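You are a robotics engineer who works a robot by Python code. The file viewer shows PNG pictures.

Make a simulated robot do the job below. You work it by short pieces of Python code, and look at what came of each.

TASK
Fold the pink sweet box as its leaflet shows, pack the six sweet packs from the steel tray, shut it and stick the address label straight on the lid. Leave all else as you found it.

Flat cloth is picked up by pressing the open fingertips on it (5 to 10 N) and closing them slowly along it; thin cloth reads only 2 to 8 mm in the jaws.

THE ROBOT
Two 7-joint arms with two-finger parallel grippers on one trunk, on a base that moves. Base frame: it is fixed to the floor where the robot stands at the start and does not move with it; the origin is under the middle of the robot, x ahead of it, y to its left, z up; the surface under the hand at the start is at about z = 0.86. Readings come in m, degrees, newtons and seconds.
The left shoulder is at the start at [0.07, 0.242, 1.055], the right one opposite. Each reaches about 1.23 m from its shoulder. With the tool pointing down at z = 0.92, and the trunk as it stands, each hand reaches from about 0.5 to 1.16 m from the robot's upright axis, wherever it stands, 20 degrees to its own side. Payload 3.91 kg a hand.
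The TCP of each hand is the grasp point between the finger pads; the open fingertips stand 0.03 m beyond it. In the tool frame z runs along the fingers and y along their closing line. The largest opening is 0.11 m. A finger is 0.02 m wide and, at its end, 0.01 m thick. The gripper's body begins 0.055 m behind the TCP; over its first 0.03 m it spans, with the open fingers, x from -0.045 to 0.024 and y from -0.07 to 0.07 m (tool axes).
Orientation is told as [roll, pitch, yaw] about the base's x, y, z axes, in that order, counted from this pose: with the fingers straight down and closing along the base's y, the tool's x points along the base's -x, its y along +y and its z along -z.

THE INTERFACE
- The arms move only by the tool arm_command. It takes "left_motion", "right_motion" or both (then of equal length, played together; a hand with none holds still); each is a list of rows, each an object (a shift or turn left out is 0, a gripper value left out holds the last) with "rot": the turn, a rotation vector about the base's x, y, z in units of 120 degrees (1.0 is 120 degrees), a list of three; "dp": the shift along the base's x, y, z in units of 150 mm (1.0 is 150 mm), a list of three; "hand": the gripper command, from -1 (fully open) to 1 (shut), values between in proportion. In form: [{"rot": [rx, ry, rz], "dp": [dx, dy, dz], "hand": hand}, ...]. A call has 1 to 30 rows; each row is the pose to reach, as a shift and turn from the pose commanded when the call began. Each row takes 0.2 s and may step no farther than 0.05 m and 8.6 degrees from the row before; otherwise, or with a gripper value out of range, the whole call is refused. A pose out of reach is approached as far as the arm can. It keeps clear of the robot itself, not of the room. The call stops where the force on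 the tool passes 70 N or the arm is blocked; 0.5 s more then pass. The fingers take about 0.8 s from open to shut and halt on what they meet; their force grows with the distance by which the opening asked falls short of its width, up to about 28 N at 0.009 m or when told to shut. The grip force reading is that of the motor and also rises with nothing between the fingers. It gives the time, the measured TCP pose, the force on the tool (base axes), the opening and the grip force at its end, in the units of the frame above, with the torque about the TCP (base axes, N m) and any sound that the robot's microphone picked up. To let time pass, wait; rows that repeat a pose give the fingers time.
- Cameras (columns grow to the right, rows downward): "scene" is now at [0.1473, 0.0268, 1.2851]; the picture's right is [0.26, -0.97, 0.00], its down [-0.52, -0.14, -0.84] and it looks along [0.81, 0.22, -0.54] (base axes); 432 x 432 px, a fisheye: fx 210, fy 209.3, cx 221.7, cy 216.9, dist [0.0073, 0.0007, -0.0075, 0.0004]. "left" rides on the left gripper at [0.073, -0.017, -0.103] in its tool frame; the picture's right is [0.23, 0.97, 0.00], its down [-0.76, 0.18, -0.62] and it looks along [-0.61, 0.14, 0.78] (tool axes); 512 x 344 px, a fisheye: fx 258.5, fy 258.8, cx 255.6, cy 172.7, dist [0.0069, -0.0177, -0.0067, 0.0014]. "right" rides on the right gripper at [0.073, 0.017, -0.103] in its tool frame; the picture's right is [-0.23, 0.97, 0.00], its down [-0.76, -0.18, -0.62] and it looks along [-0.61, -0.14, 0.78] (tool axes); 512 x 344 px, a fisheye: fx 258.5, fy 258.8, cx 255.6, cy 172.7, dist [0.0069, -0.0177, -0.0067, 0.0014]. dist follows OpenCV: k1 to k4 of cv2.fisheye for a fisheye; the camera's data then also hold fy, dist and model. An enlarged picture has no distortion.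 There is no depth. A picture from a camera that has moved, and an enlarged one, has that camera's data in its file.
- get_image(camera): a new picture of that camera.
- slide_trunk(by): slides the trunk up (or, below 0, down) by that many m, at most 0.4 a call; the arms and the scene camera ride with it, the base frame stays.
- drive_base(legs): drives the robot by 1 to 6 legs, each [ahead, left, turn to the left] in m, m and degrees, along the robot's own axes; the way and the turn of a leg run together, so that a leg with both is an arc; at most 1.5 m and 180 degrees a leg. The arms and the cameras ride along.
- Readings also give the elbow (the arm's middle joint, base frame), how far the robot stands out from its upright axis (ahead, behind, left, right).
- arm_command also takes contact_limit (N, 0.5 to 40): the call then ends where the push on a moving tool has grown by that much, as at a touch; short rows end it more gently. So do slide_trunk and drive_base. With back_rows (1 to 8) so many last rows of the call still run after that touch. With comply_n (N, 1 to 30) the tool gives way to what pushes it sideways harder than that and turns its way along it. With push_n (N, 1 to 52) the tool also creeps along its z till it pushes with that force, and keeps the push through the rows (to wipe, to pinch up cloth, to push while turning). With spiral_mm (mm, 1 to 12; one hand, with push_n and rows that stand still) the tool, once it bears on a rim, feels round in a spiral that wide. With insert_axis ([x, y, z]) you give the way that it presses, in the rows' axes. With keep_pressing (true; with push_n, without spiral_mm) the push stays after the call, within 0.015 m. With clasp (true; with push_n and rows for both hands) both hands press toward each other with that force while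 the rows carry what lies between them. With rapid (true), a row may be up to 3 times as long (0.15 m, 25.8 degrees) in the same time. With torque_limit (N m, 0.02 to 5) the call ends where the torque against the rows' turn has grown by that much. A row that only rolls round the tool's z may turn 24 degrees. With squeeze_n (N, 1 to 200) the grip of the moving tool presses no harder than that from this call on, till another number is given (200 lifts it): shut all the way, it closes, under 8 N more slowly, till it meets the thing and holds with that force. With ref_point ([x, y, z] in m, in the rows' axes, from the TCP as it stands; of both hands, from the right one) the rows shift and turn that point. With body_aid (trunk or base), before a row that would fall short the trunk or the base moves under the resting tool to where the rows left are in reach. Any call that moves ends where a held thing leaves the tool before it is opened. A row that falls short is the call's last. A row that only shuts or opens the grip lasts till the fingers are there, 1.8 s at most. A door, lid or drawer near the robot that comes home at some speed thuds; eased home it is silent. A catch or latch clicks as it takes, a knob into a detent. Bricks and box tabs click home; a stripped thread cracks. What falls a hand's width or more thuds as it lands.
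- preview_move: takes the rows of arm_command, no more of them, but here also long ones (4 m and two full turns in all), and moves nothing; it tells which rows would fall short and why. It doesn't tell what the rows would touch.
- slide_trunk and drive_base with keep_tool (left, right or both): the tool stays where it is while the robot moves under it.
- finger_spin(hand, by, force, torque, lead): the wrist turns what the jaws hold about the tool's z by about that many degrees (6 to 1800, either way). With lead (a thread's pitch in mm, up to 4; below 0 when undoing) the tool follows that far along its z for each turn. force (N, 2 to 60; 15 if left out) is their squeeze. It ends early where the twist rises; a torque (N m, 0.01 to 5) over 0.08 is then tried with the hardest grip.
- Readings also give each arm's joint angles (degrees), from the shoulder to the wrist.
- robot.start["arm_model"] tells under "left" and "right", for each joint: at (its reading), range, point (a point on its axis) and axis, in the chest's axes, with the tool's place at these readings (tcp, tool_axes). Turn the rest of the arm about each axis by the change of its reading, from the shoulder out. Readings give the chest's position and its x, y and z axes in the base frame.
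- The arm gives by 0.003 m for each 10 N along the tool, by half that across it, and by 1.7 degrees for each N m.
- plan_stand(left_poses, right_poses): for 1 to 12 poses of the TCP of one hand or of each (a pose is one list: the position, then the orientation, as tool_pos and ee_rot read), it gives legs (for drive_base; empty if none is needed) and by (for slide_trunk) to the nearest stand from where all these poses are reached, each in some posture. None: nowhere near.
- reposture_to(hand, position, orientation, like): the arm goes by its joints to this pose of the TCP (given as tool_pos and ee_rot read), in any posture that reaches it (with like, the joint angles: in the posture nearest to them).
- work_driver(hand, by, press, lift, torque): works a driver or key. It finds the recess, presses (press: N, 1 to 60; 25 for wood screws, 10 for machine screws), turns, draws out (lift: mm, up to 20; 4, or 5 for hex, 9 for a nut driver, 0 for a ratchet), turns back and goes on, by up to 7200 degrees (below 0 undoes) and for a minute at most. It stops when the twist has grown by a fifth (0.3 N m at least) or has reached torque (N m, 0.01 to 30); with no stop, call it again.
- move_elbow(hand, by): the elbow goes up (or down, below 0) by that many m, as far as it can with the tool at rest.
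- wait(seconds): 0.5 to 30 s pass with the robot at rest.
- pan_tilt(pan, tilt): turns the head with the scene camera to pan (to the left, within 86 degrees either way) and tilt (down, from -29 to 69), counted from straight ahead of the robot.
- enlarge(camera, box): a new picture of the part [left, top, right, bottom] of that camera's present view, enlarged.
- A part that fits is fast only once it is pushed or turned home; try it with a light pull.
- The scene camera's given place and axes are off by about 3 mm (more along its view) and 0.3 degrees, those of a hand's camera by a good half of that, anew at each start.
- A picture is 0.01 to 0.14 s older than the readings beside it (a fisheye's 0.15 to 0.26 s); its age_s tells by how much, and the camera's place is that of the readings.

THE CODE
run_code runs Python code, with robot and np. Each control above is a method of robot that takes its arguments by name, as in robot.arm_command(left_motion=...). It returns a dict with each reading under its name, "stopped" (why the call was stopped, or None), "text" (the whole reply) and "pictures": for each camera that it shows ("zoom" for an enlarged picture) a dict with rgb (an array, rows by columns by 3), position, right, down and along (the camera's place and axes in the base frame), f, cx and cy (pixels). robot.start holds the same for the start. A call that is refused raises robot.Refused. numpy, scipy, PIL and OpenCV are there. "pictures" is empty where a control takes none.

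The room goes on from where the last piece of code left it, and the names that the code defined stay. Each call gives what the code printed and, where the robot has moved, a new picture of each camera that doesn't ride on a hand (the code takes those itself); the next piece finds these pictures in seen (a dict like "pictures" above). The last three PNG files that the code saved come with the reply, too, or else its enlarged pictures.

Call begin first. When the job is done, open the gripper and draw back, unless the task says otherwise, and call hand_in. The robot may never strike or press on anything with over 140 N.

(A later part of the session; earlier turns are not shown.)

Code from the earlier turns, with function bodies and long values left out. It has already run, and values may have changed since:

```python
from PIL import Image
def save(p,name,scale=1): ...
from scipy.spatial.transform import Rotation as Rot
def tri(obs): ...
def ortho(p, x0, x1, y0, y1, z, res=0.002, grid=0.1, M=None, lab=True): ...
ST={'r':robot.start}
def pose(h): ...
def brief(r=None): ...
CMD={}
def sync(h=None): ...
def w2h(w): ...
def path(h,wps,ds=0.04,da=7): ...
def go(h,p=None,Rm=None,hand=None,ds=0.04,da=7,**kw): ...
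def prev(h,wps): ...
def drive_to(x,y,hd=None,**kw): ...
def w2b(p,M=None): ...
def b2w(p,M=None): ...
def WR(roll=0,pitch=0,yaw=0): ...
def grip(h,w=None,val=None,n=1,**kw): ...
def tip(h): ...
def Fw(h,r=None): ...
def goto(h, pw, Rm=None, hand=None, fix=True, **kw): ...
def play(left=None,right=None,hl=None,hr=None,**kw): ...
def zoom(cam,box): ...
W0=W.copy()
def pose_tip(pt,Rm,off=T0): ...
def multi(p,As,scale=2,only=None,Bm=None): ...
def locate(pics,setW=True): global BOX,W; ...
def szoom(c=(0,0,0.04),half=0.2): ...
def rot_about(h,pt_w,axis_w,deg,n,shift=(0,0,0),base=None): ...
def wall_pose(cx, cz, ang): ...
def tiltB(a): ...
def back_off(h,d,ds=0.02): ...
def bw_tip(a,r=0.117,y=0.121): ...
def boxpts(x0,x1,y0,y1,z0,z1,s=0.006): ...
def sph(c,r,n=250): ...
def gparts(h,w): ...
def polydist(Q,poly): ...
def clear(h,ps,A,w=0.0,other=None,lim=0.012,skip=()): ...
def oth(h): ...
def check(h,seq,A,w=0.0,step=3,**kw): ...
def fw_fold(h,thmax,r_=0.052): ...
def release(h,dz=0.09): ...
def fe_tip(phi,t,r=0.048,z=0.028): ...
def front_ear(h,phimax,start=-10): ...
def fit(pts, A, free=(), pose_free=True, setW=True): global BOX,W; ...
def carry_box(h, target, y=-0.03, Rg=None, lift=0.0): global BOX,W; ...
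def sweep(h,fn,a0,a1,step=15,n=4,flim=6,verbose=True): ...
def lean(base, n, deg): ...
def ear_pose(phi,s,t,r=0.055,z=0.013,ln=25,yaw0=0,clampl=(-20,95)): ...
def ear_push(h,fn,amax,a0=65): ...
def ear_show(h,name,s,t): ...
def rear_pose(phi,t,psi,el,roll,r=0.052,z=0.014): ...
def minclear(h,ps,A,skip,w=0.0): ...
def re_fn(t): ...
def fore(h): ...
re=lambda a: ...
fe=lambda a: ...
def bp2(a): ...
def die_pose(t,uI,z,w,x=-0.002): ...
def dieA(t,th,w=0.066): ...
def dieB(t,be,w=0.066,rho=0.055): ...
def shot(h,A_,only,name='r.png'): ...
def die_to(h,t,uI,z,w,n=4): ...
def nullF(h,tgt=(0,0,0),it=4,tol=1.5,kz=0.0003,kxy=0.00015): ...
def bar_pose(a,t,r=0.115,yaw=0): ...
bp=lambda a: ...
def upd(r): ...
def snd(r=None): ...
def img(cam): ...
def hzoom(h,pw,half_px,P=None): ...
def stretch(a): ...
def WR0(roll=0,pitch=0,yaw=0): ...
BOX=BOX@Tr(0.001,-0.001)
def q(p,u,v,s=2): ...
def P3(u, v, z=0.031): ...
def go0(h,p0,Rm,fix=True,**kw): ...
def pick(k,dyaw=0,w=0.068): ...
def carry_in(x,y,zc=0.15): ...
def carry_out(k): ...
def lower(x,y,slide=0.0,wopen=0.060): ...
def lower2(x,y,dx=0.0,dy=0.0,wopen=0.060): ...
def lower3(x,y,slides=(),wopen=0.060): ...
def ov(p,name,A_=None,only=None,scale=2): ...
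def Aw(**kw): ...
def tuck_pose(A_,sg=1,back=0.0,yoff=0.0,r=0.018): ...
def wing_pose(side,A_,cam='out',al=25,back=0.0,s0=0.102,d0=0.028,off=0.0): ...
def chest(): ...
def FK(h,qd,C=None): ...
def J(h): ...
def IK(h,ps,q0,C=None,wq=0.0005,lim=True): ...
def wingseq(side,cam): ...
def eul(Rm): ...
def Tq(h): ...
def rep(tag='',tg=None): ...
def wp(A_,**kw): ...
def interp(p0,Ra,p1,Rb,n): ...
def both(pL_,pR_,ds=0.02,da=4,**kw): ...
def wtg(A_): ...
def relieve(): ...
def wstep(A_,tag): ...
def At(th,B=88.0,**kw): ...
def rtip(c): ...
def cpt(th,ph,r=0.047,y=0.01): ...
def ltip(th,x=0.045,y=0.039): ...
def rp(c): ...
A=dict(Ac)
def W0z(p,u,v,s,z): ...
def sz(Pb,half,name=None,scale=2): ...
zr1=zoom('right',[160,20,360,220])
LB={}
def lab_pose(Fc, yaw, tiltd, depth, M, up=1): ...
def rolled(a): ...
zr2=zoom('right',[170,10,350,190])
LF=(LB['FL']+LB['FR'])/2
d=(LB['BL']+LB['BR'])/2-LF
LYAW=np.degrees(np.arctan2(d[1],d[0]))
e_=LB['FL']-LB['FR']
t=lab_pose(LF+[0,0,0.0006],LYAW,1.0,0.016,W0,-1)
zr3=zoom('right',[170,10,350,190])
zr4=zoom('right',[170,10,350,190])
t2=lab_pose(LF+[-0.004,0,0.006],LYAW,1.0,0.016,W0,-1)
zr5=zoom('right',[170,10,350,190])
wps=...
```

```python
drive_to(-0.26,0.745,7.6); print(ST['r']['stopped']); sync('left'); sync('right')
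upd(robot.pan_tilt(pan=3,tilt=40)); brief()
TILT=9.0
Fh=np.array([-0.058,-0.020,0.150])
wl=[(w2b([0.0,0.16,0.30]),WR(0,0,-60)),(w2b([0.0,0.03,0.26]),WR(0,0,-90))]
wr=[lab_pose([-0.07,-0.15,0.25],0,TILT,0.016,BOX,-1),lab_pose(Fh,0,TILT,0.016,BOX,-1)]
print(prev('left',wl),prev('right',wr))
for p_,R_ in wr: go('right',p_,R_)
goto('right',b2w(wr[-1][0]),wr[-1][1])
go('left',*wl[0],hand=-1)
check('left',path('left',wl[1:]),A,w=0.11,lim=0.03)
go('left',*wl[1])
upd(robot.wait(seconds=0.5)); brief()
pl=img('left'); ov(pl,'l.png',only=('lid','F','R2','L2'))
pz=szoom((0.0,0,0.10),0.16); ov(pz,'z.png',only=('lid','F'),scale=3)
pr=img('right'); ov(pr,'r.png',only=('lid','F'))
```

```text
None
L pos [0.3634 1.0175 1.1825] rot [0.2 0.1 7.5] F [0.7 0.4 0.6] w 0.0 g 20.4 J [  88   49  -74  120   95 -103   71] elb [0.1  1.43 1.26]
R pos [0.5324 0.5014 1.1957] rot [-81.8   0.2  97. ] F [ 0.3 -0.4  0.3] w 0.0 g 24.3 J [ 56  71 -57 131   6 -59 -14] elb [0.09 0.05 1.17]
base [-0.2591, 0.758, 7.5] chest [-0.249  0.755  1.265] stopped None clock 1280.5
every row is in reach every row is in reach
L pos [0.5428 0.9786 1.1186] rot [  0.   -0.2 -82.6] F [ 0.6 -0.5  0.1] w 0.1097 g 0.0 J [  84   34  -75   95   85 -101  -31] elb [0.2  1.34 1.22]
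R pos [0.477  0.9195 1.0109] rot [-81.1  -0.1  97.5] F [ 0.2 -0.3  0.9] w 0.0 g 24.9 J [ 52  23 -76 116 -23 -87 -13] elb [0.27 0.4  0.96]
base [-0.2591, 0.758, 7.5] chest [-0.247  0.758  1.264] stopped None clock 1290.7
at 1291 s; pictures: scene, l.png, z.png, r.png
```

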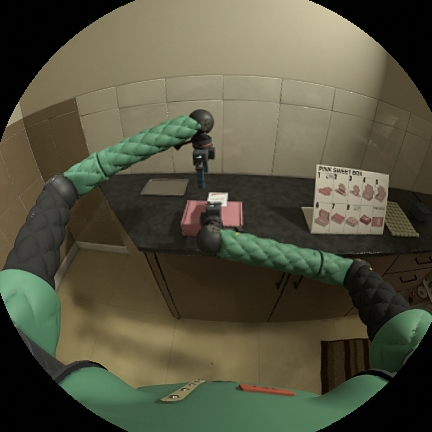

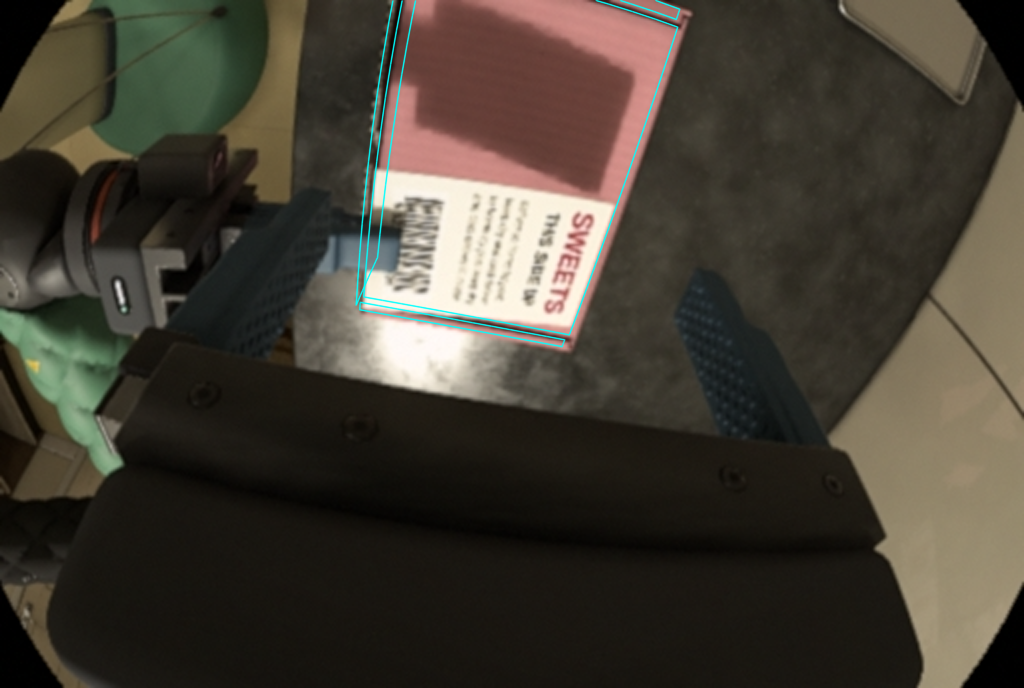

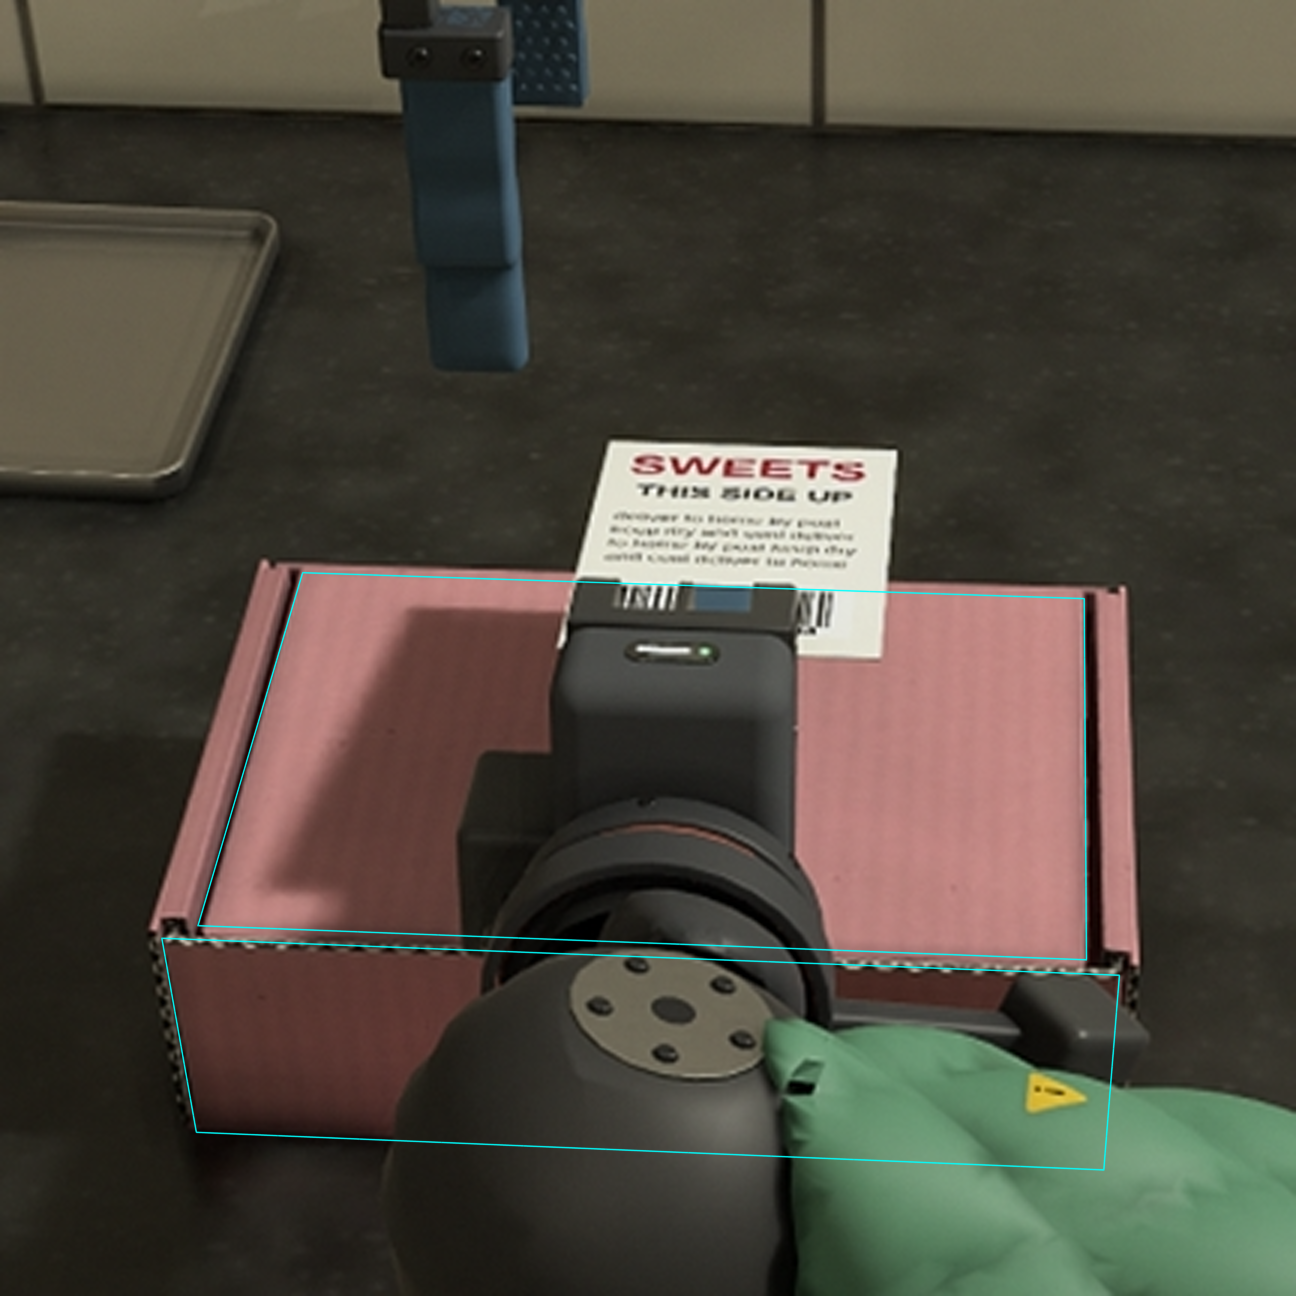

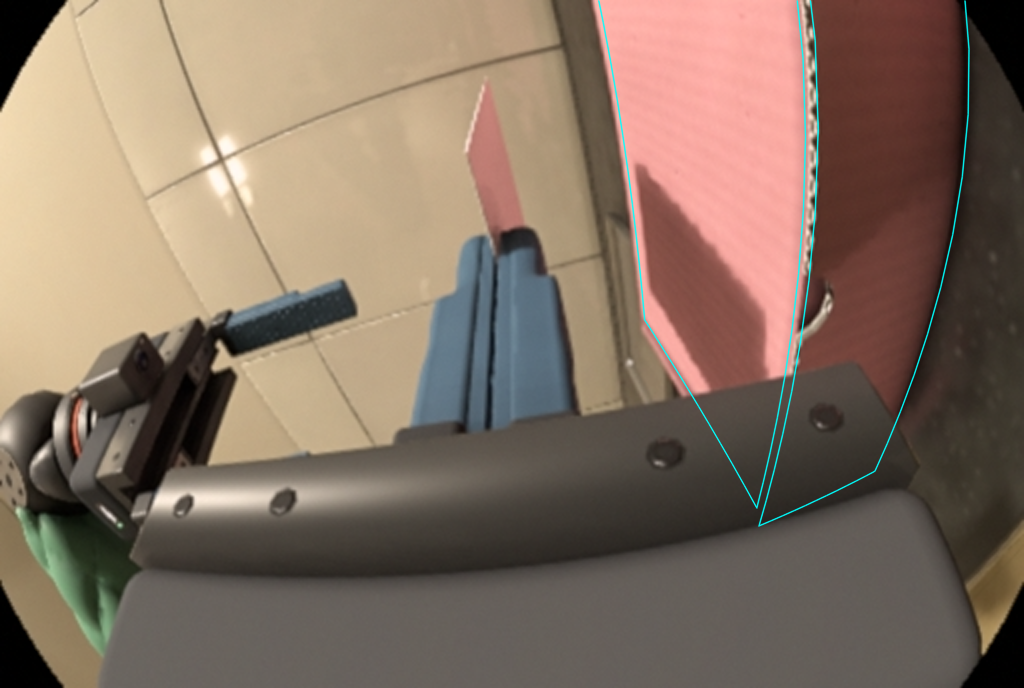

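```python
Fh=np.array([-0.058,-0.020,0.0715+0.018+0.012])
t=lab_pose(Fh,0,TILT,0.016,BOX,-1); go('right',*t,contact_limit=3); goto('right',b2w(t[0]),t[1])
goto('left',[0.0,-0.02,0.25],WR(0,0,-90))
upd(robot.wait(seconds=0.5)); brief(); print((BOX[:3,:3].T@(pose('right')[0]-t[0])*1000).round(1),np.degrees(Rot.from_matrix(pose('right')[1]@t[1].T).as_rotvec()).round(2))
zl=zoom('left',[160,0,360,200]); save(zl,'l.png',3)
pz=szoom((0.0,0,0.08),0.14); save(pz,'z.png',3)
zr=zoom('right',[170,0,370,200]); save(zr,'r.png',2)
```

```text
L pos [0.5478 0.9243 1.1112] rot [ -0.1  -0.2 -82.7] F [ 0.3 -0.2 -0.8] w 0.1097 g 0.0 J [ 85  30 -78  94  86 -99 -27] elb [0.22 1.31 1.23]
R pos [0.4771 0.9191 0.9643] rot [-81.1   0.   97.5] F [-0.8  0.3  0.3] w 0.0 g 24.2 J [ 50  24 -77 114 -26 -85 -10] elb [0.26 0.4  0.94]
base [-0.2591, 0.758, 7.5] chest [-0.248  0.756  1.264] stopped None clock 1296.5
[0.7 0.8 0.6] [ 0.01 -0.1  -0.01]
at 1297 s; pictures: scene, l.png, z.png, r.png
```

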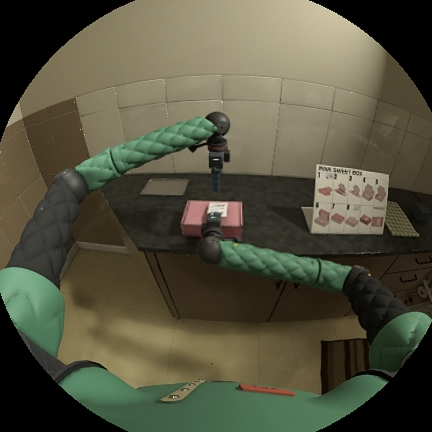

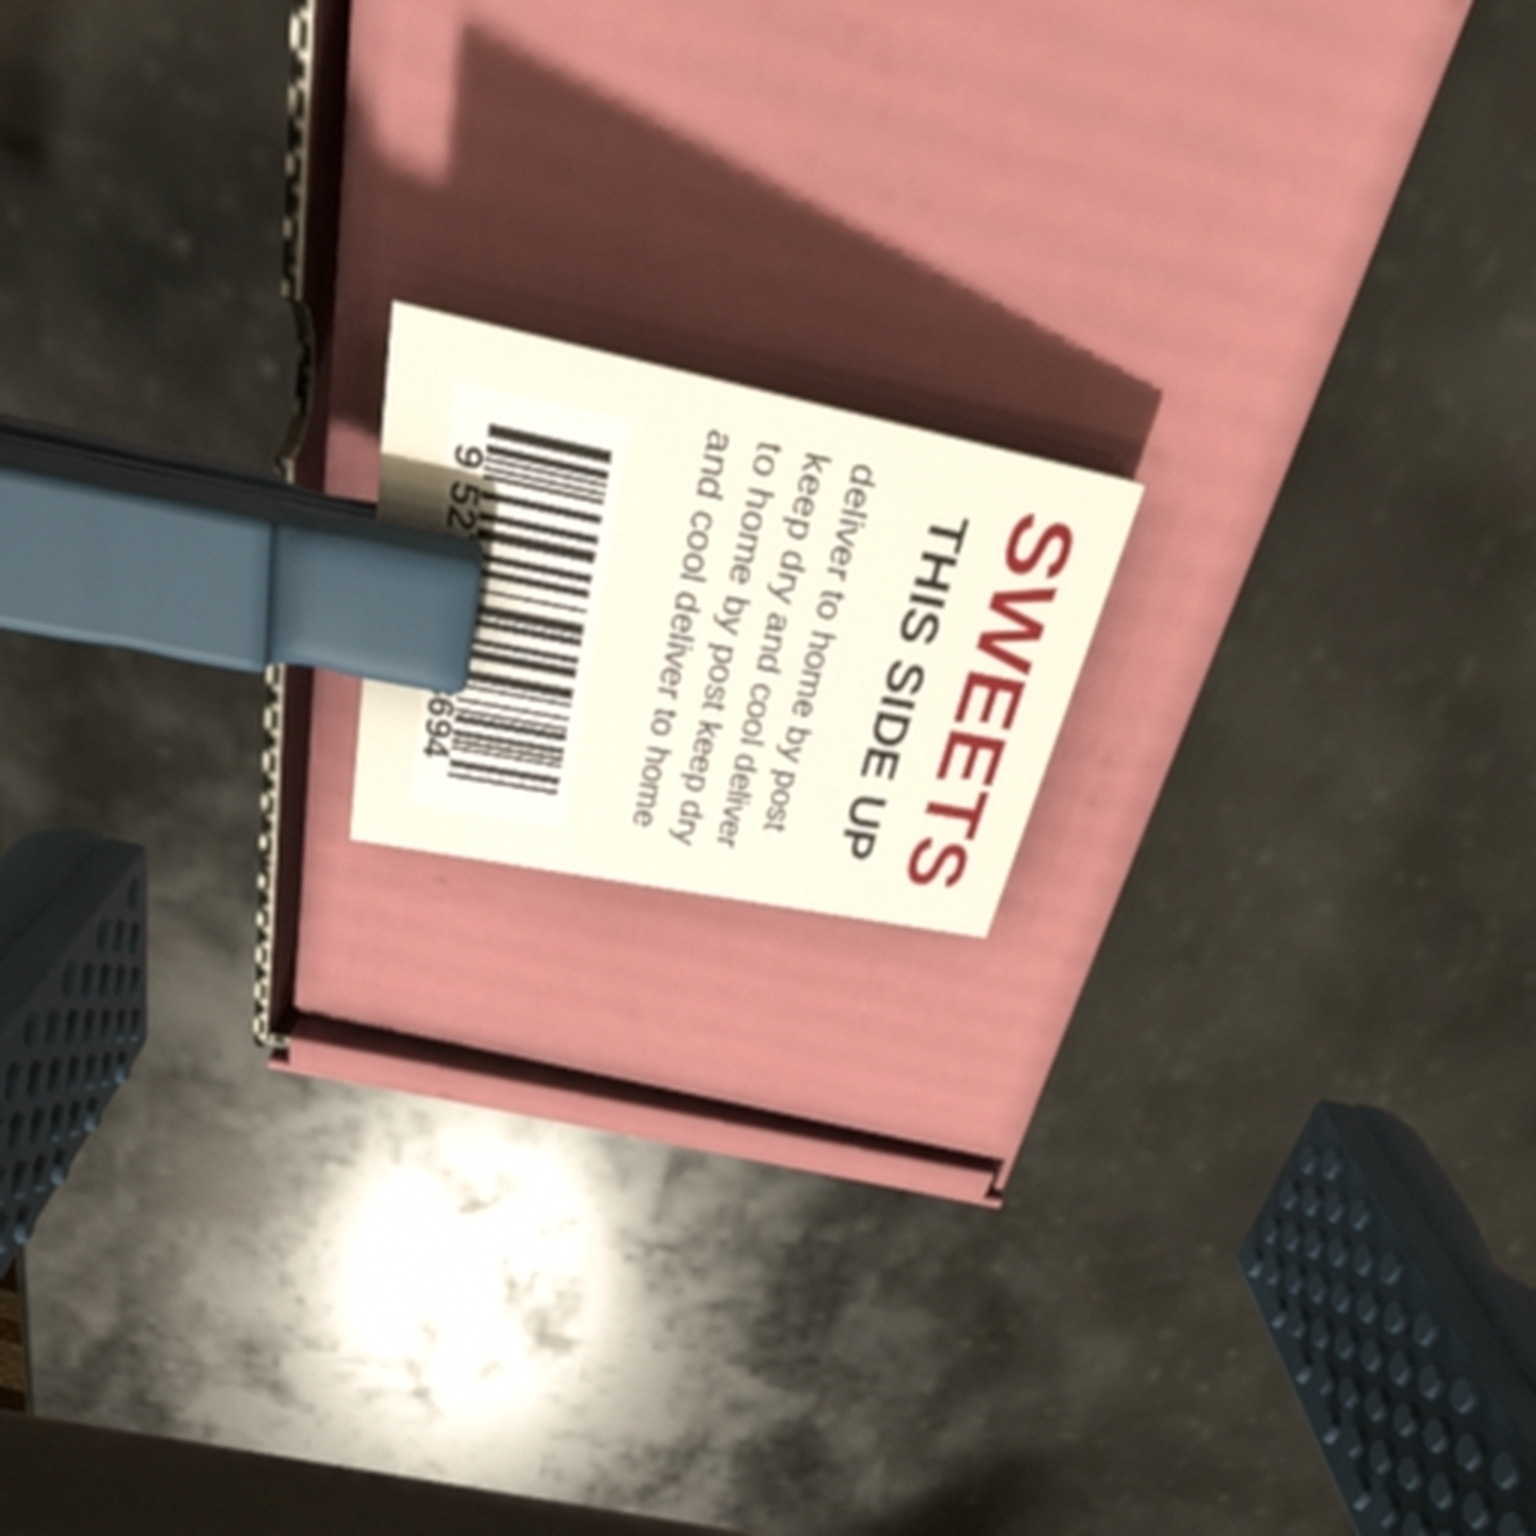

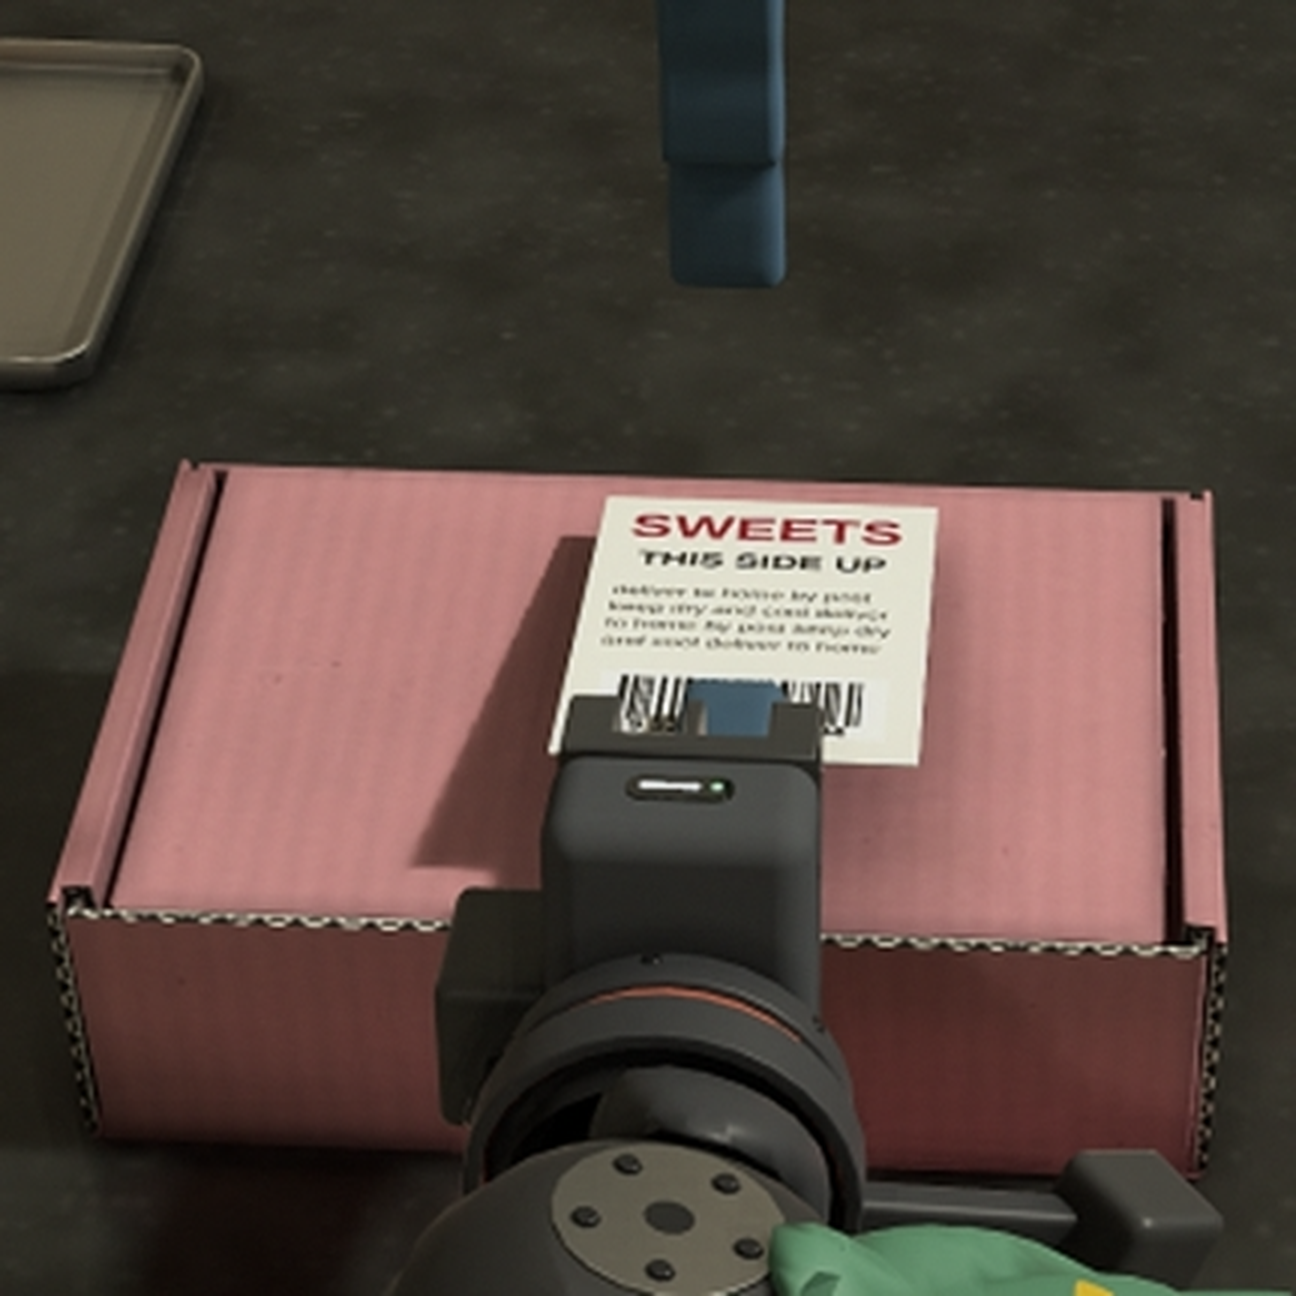

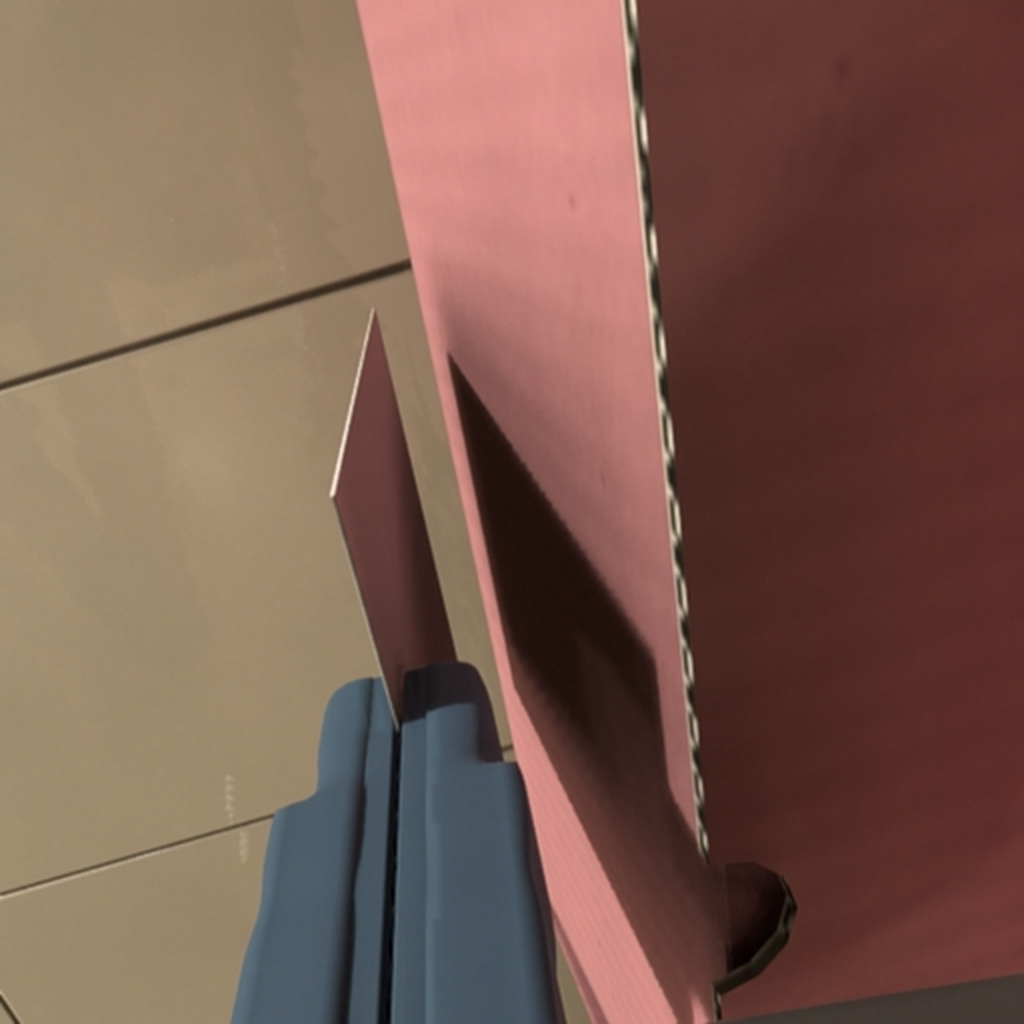

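```python
LC={}
for nm,obs in dict(FL=[q(zl,394,299,3),q(pz,547,754,3)],FR=[q(zl,350,838,3),q(pz,918,765,3),q(zr,332,497,2)],BL=[q(zl,1145,487,3),q(pz,607,496,3)],BR=[q(zl,986,938,3),q(pz,938,507,3),q(zr,374,310,2)],
   bFR=[q(zl,268,1066,3),q(pz,1226,940,3)],bBR=[q(zl,1001,1207,3),q(pz,1212,492,3)],lidFR=[q(zl,293,1008,3),q(pz,1165,938,3)]).items():
    o=tri(obs); LC[nm]=b2w(o[0]); print(nm,LC[nm].round(4),o[1])
def yw(a,b): d=b-a; return np.degrees(np.arctan2(d[1],d[0]))
print('label yaw',yw(LC['FL'],LC['BL']),yw(LC['FR'],LC['BR']),yw(LC['FR'],LC['FL'])-90,yw(LC['BR'],LC['BL'])-90,'box',yw(LC['bFR'],LC['bBR']))
print('centre',np.mean([LC[k] for k in ('FL','FR','BL','BR')],0).round(4))
g=lambda p,u,v,s,z: b2w(W0z(p,u,v,s,0.86+z))
print('lid back edge',g(zl,1473,0,3,0.0716).round(4),g(zl,1010,1170,3,0.0716).round(4),yw(g(zl,1010,1170,3,0.0716),g(zl,1473,0,3,0.0716))-90)
print('lid front edge',g(zl,352,0,3,0.070).round(4),g(zl,293,1008,3,0.070).round(4),yw(g(zl,293,1008,3,0.070),g(zl,352,0,3,0.070))-90)
print('box corners scene',[g(pz,u,v,3,0.0731).round(4).tolist() for u,v in ((183,460),(1212,492),(1226,940),(48,903))])
```

```text
FL [-0.056   0.0176  0.0997] [[-0.1, -1.3], [0.7, -0.0]]
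FR [-0.0564 -0.0584  0.1017] [[-1.2, -1.0], [0.5, -1.4], [2.5, -1.6]]
BL [0.0572 0.0174 0.0821] [[0.1, -1.8], [1.1, -0.2]]
BR [ 0.0565 -0.0584  0.0835] [[-0.7, -1.4], [0.6, -1.2], [0.6, -0.9]]
bFR [-0.0734 -0.1228  0.0713] [[-0.1, -0.8], [0.7, -0.3]]
bBR [ 0.0837 -0.1223  0.0699] [[-0.2, -1.3], [1.0, -0.7]]
lidFR [-0.0697 -0.1105  0.0678] [[-0.1, -0.7], [0.7, -0.3]]
label yaw -0.11880930400326557 -0.0037857701883678885 -0.2793310748975273 -0.5335275005500648 box 0.1848481776945406
centre [ 0.0003 -0.0205  0.0918]
lid back edge [0.0811 0.0814 0.0716] [ 0.0824 -0.1128  0.0716] 0.3697759799525784
lid front edge [-0.0694  0.0468  0.07  ] [-0.0692 -0.1098  0.07  ] 0.08139757771627387
box corners scene [[0.0777, 0.1214, 0.0731], [0.0784, -0.1214, 0.0731], [-0.0757, -0.1223, 0.0731], [-0.0782, 0.1205, 0.0731]]
at 1297 s; pictures: none, as the robot has not moved
```

```python
grip('left',val=1,n=3)
goto('left',[0.054,-0.020,0.130],WR(0,0,-90))
Fh=np.array([-0.0575,-0.020,0.0715+0.018+0.004])
t=lab_pose(Fh,0.2,TILT,0.016,BOX,-1); goto('right',b2w(t[0]),t[1]); print((BOX[:3,:3].T@(pose('right')[0]-t[0])*1000).round(1))
Fh[2]-=0.004
t=lab_pose(Fh,0.2,TILT,0.016,BOX,-1); go('right',*t,contact_limit=2); upd(robot.wait(seconds=0.6)); rep('down'); print((BOX[:3,:3].T@(pose('right')[0]-t[0])*1000).round(1),np.degrees(Rot.from_matrix(pose('right')[1]@t[1].T).as_rotvec()).round(2))
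pz=szoom((0.0,0,0.08),0.14); save(pz,'z.png',2)
zr=zoom('right',[190,10,330,150]); save(zr,'r.png',2)
save(img('left'),'l.png',2)
```

```text
[ 0.   1.  -0.3]
down | l w0.0001 F[-0.2  0.2  0.3] T[-0.   -0.02 -0.02] | r w0.0000 F[-0.5  1.1  1.3] T[ 0.   -0.05 -0.01]
[-0.1 -1.5 -0.4] [ 0.11 -0.09  0.39]
at 1303 s; pictures: scene, z.png, r.png, l.png
```

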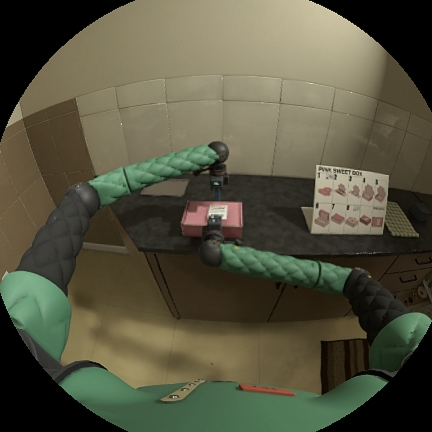

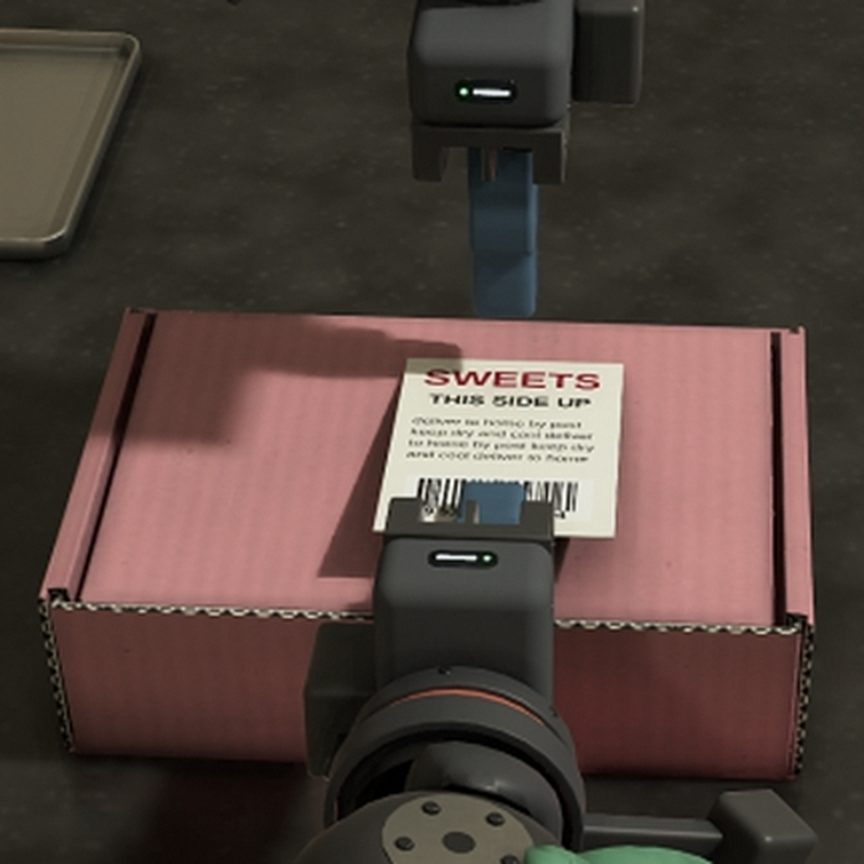

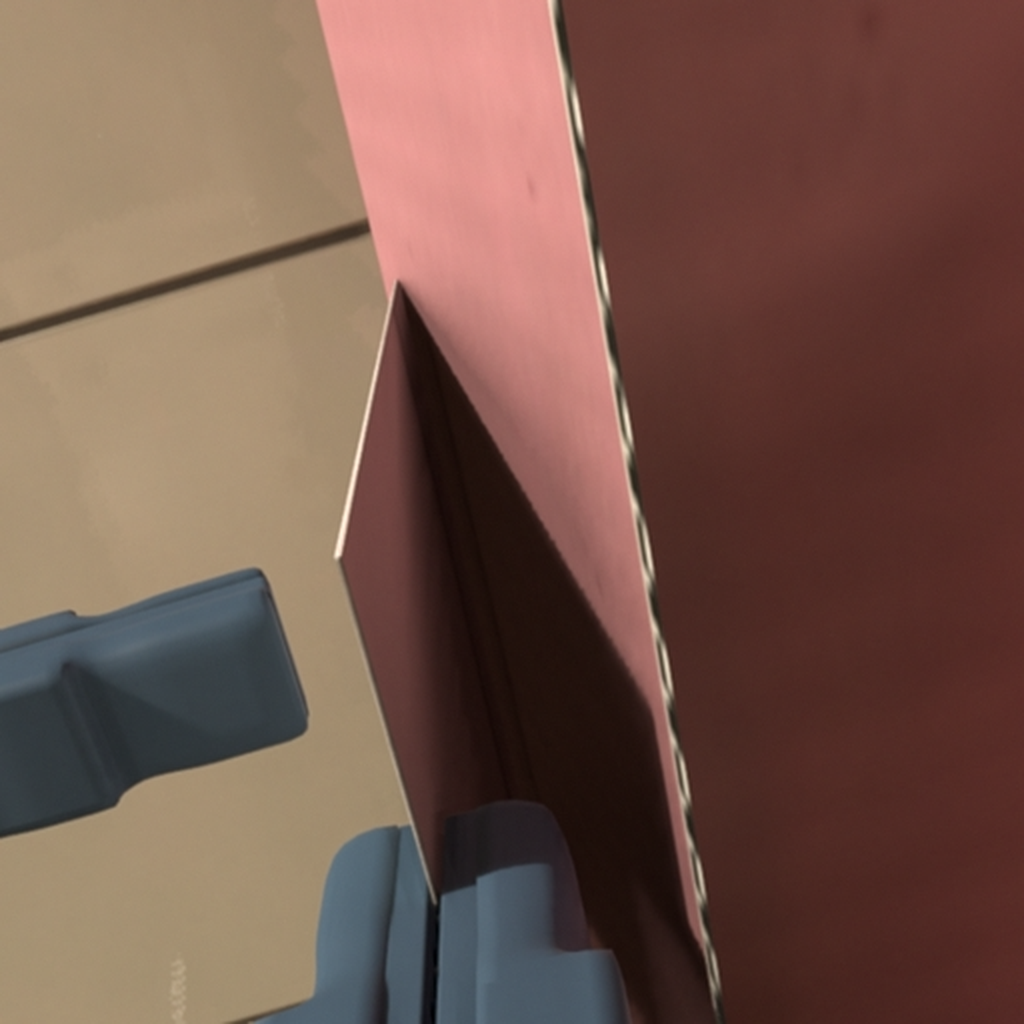

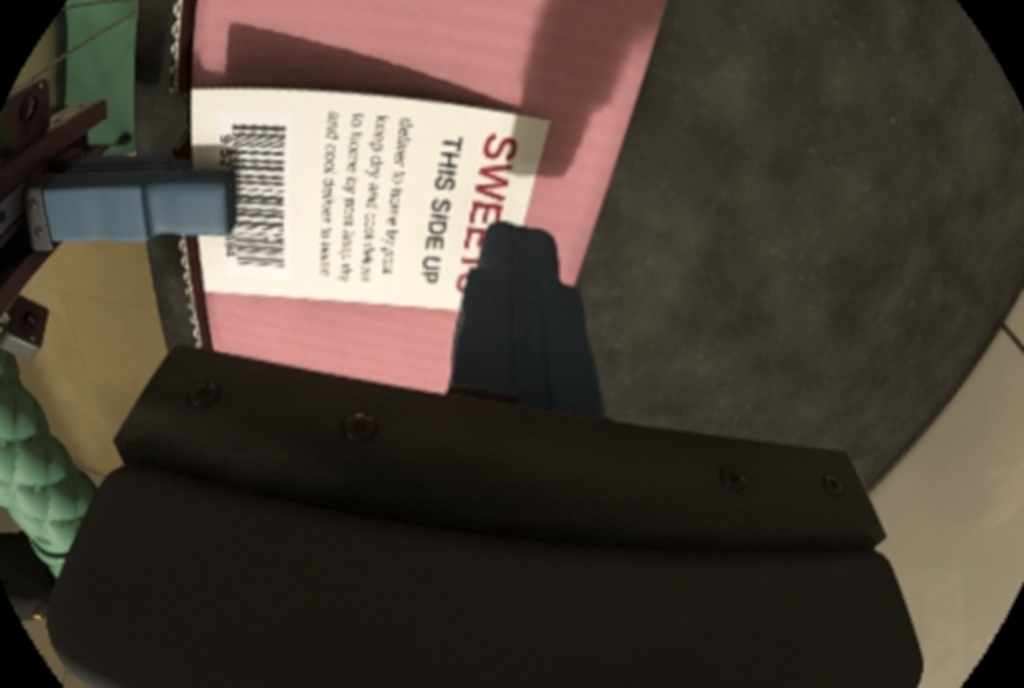

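```python
goto('left',[0.054,-0.020,0.108],WR(0,0,-90))
go('left',w2b([0.054,-0.020,0.099]),WR(0,0,-90),contact_limit=1.5); print(ST['r']['stopped'],tip('left').round(4)); sync('left')
play(left=[CMD['left']]*6,push_n=4,keep_pressing=True); upd(robot.wait(seconds=0.6)); rep('pinned'); print(tip('left').round(4))
zr=zoom('right',[190,10,330,150]); save(zr,'r0.png',2)
if Fw('left')[2]>2:
    grip('right',w=0.004,n=4); upd(robot.wait(seconds=0.5)); rep('open')
    zr=zoom('right',[190,10,330,150]); save(zr,'r.png',2)
    save(img('left'),'l.png',2)
```

```text
STOP: stopped in row 1 (left hand): the force on the tool changed by as much as w
stopped in row 1 (left hand): the force on the tool changed by as much as was asked; the commanded pose now lies on the row's line, as far along as the tool got [ 0.056  -0.02    0.0741]
pinned | l w0.0001 F[-1.7  1.6  3.5] T[ 0.03  0.08 -0.03] | r w0.0000 F[ 0.4 -0.2  0.1] T[-0.04 -0.06 -0.05]
[ 0.0562 -0.0203  0.0737]
open | l w0.0001 F[-1.5  0.9  4.2] T[ 0.03  0.1  -0.03] | r w0.0039 F[-0.6  0.1 -1.1] T[-0.03 -0.01  0.01]
at 1309 s; pictures: scene, r0.png, r.png, l.png
```

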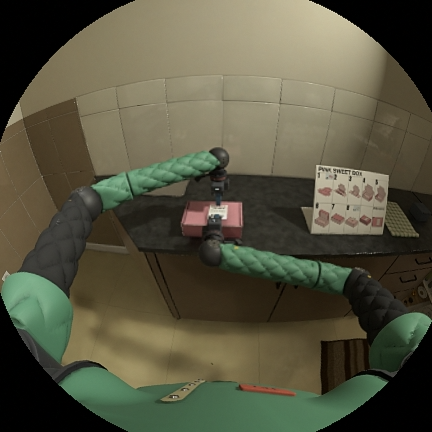

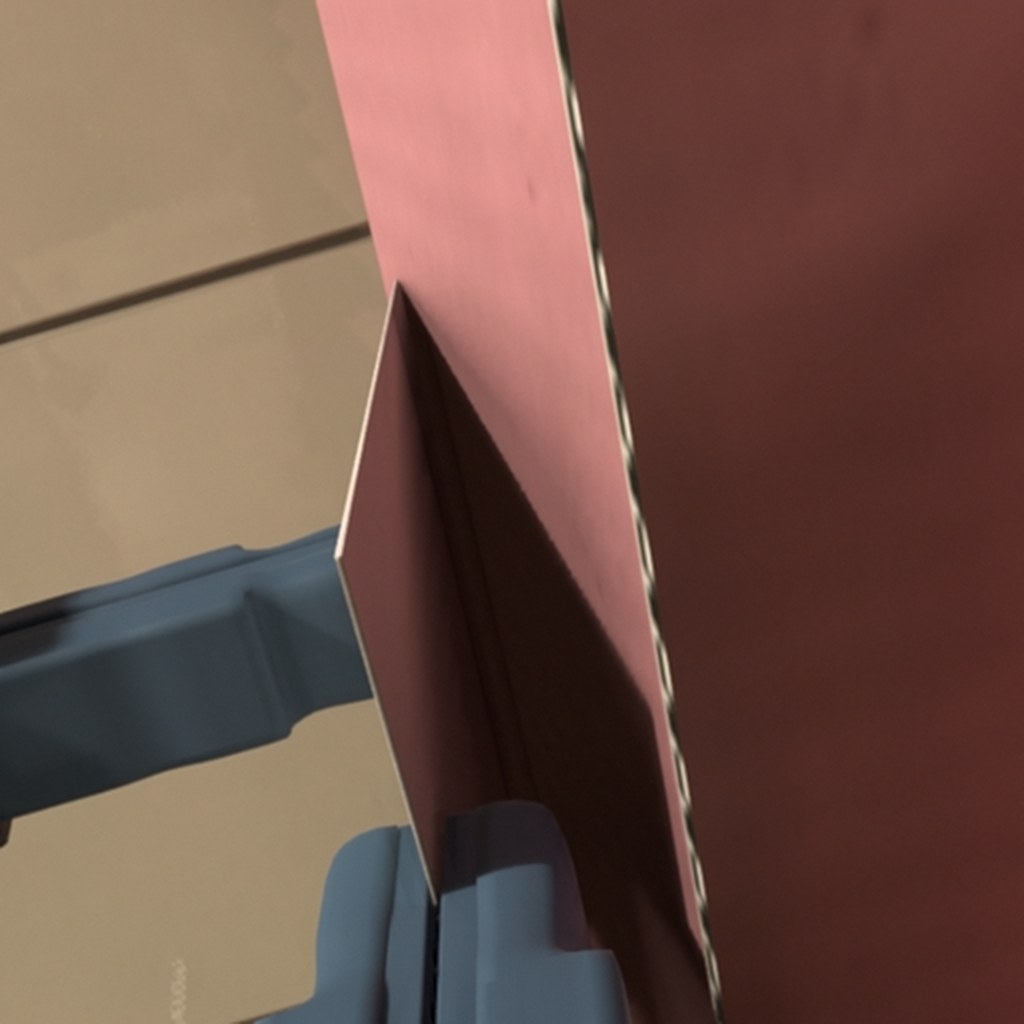

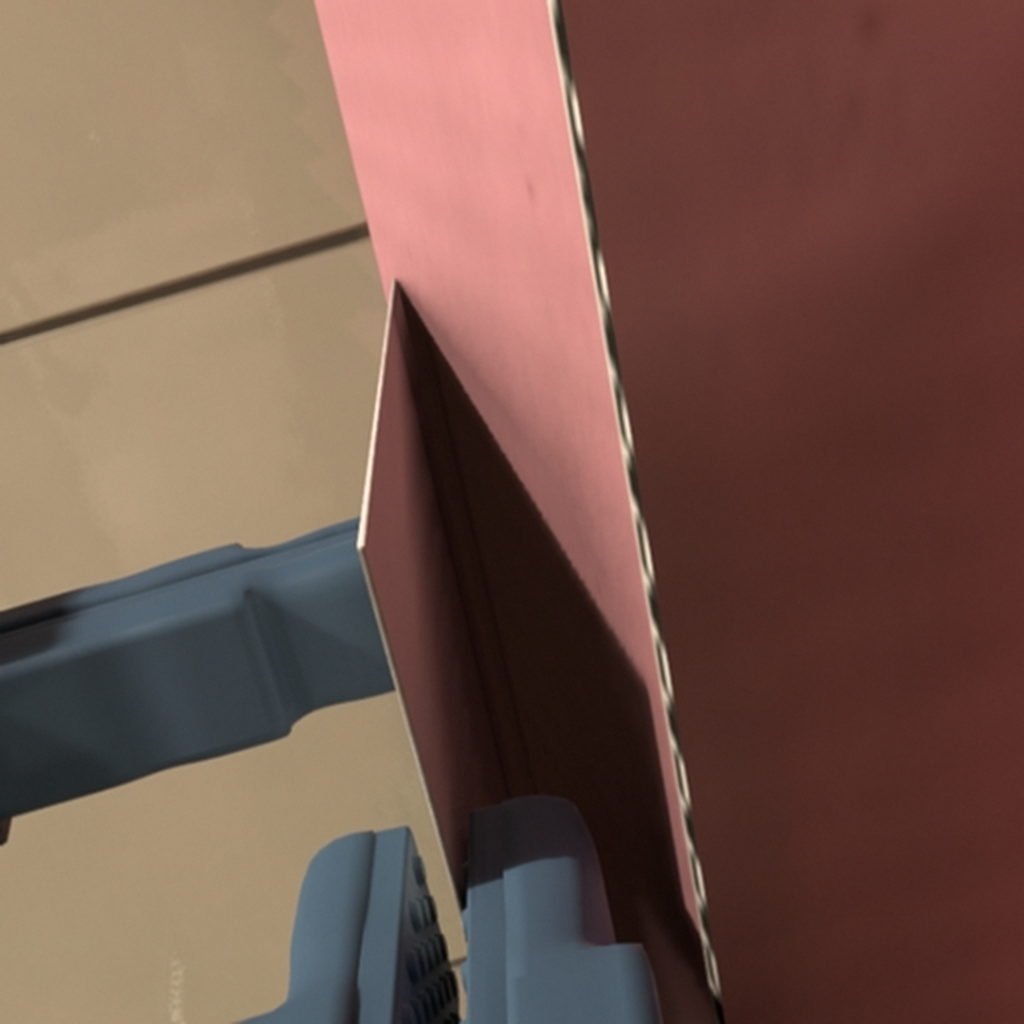

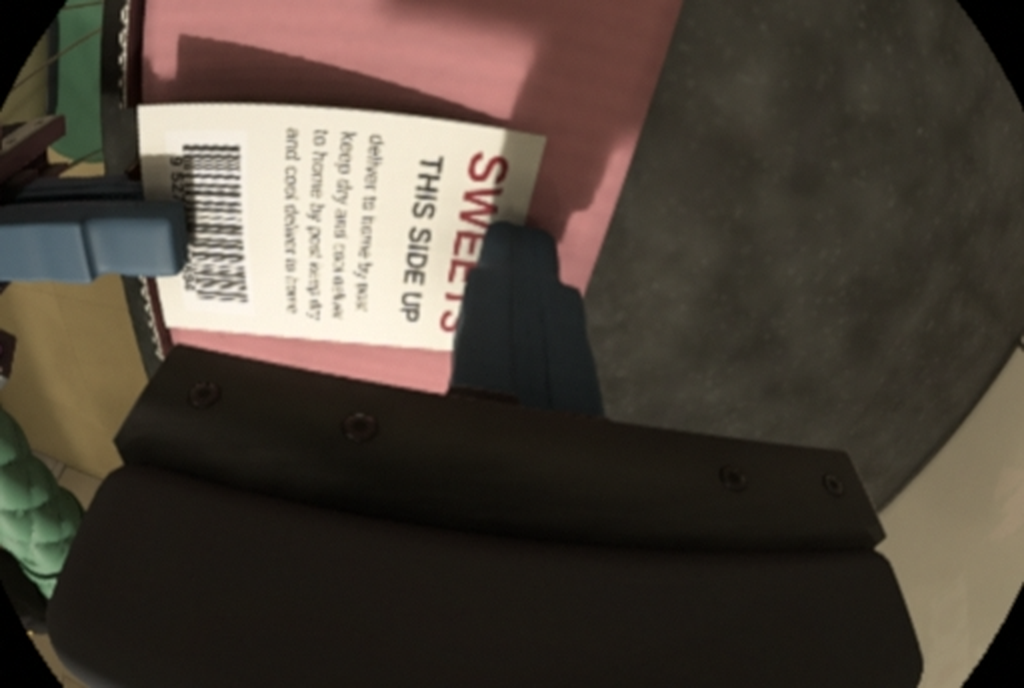

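```python
p_,R_=CMD['right']; dirb=-BOX[:3,0]*np.cos(np.radians(4))+np.array([0,0,np.sin(np.radians(4))])
play(right=[(p_+dirb*s,R_) for s in (0.004,0.009,0.015,0.022,0.030)]); upd(robot.wait(seconds=0.8)); rep('out'); print(tip('left').round(4))
zr=zoom('right',[190,10,330,150]); save(zr,'r.png',2)
pl=img('left'); save(pl,'l.png',2)
o=ortho(pl,-0.09,0.09,-0.13,0.06,0.0715,res=0.0002,grid=0.02,M=BOX); Image.fromarray(o.astype('uint8')).save('o.png')
```

```text
out | l w0.0001 F[ 1.9 -1.1  3.6] T[ 0.   -0.05  0.01] | r w0.0038 F[-0.1 -0.5  0.4] T[-0.02  0.03  0.  ]
[ 0.0555 -0.0196  0.0705]
at 1311 s; pictures: scene, r.png, l.png, o.png
```

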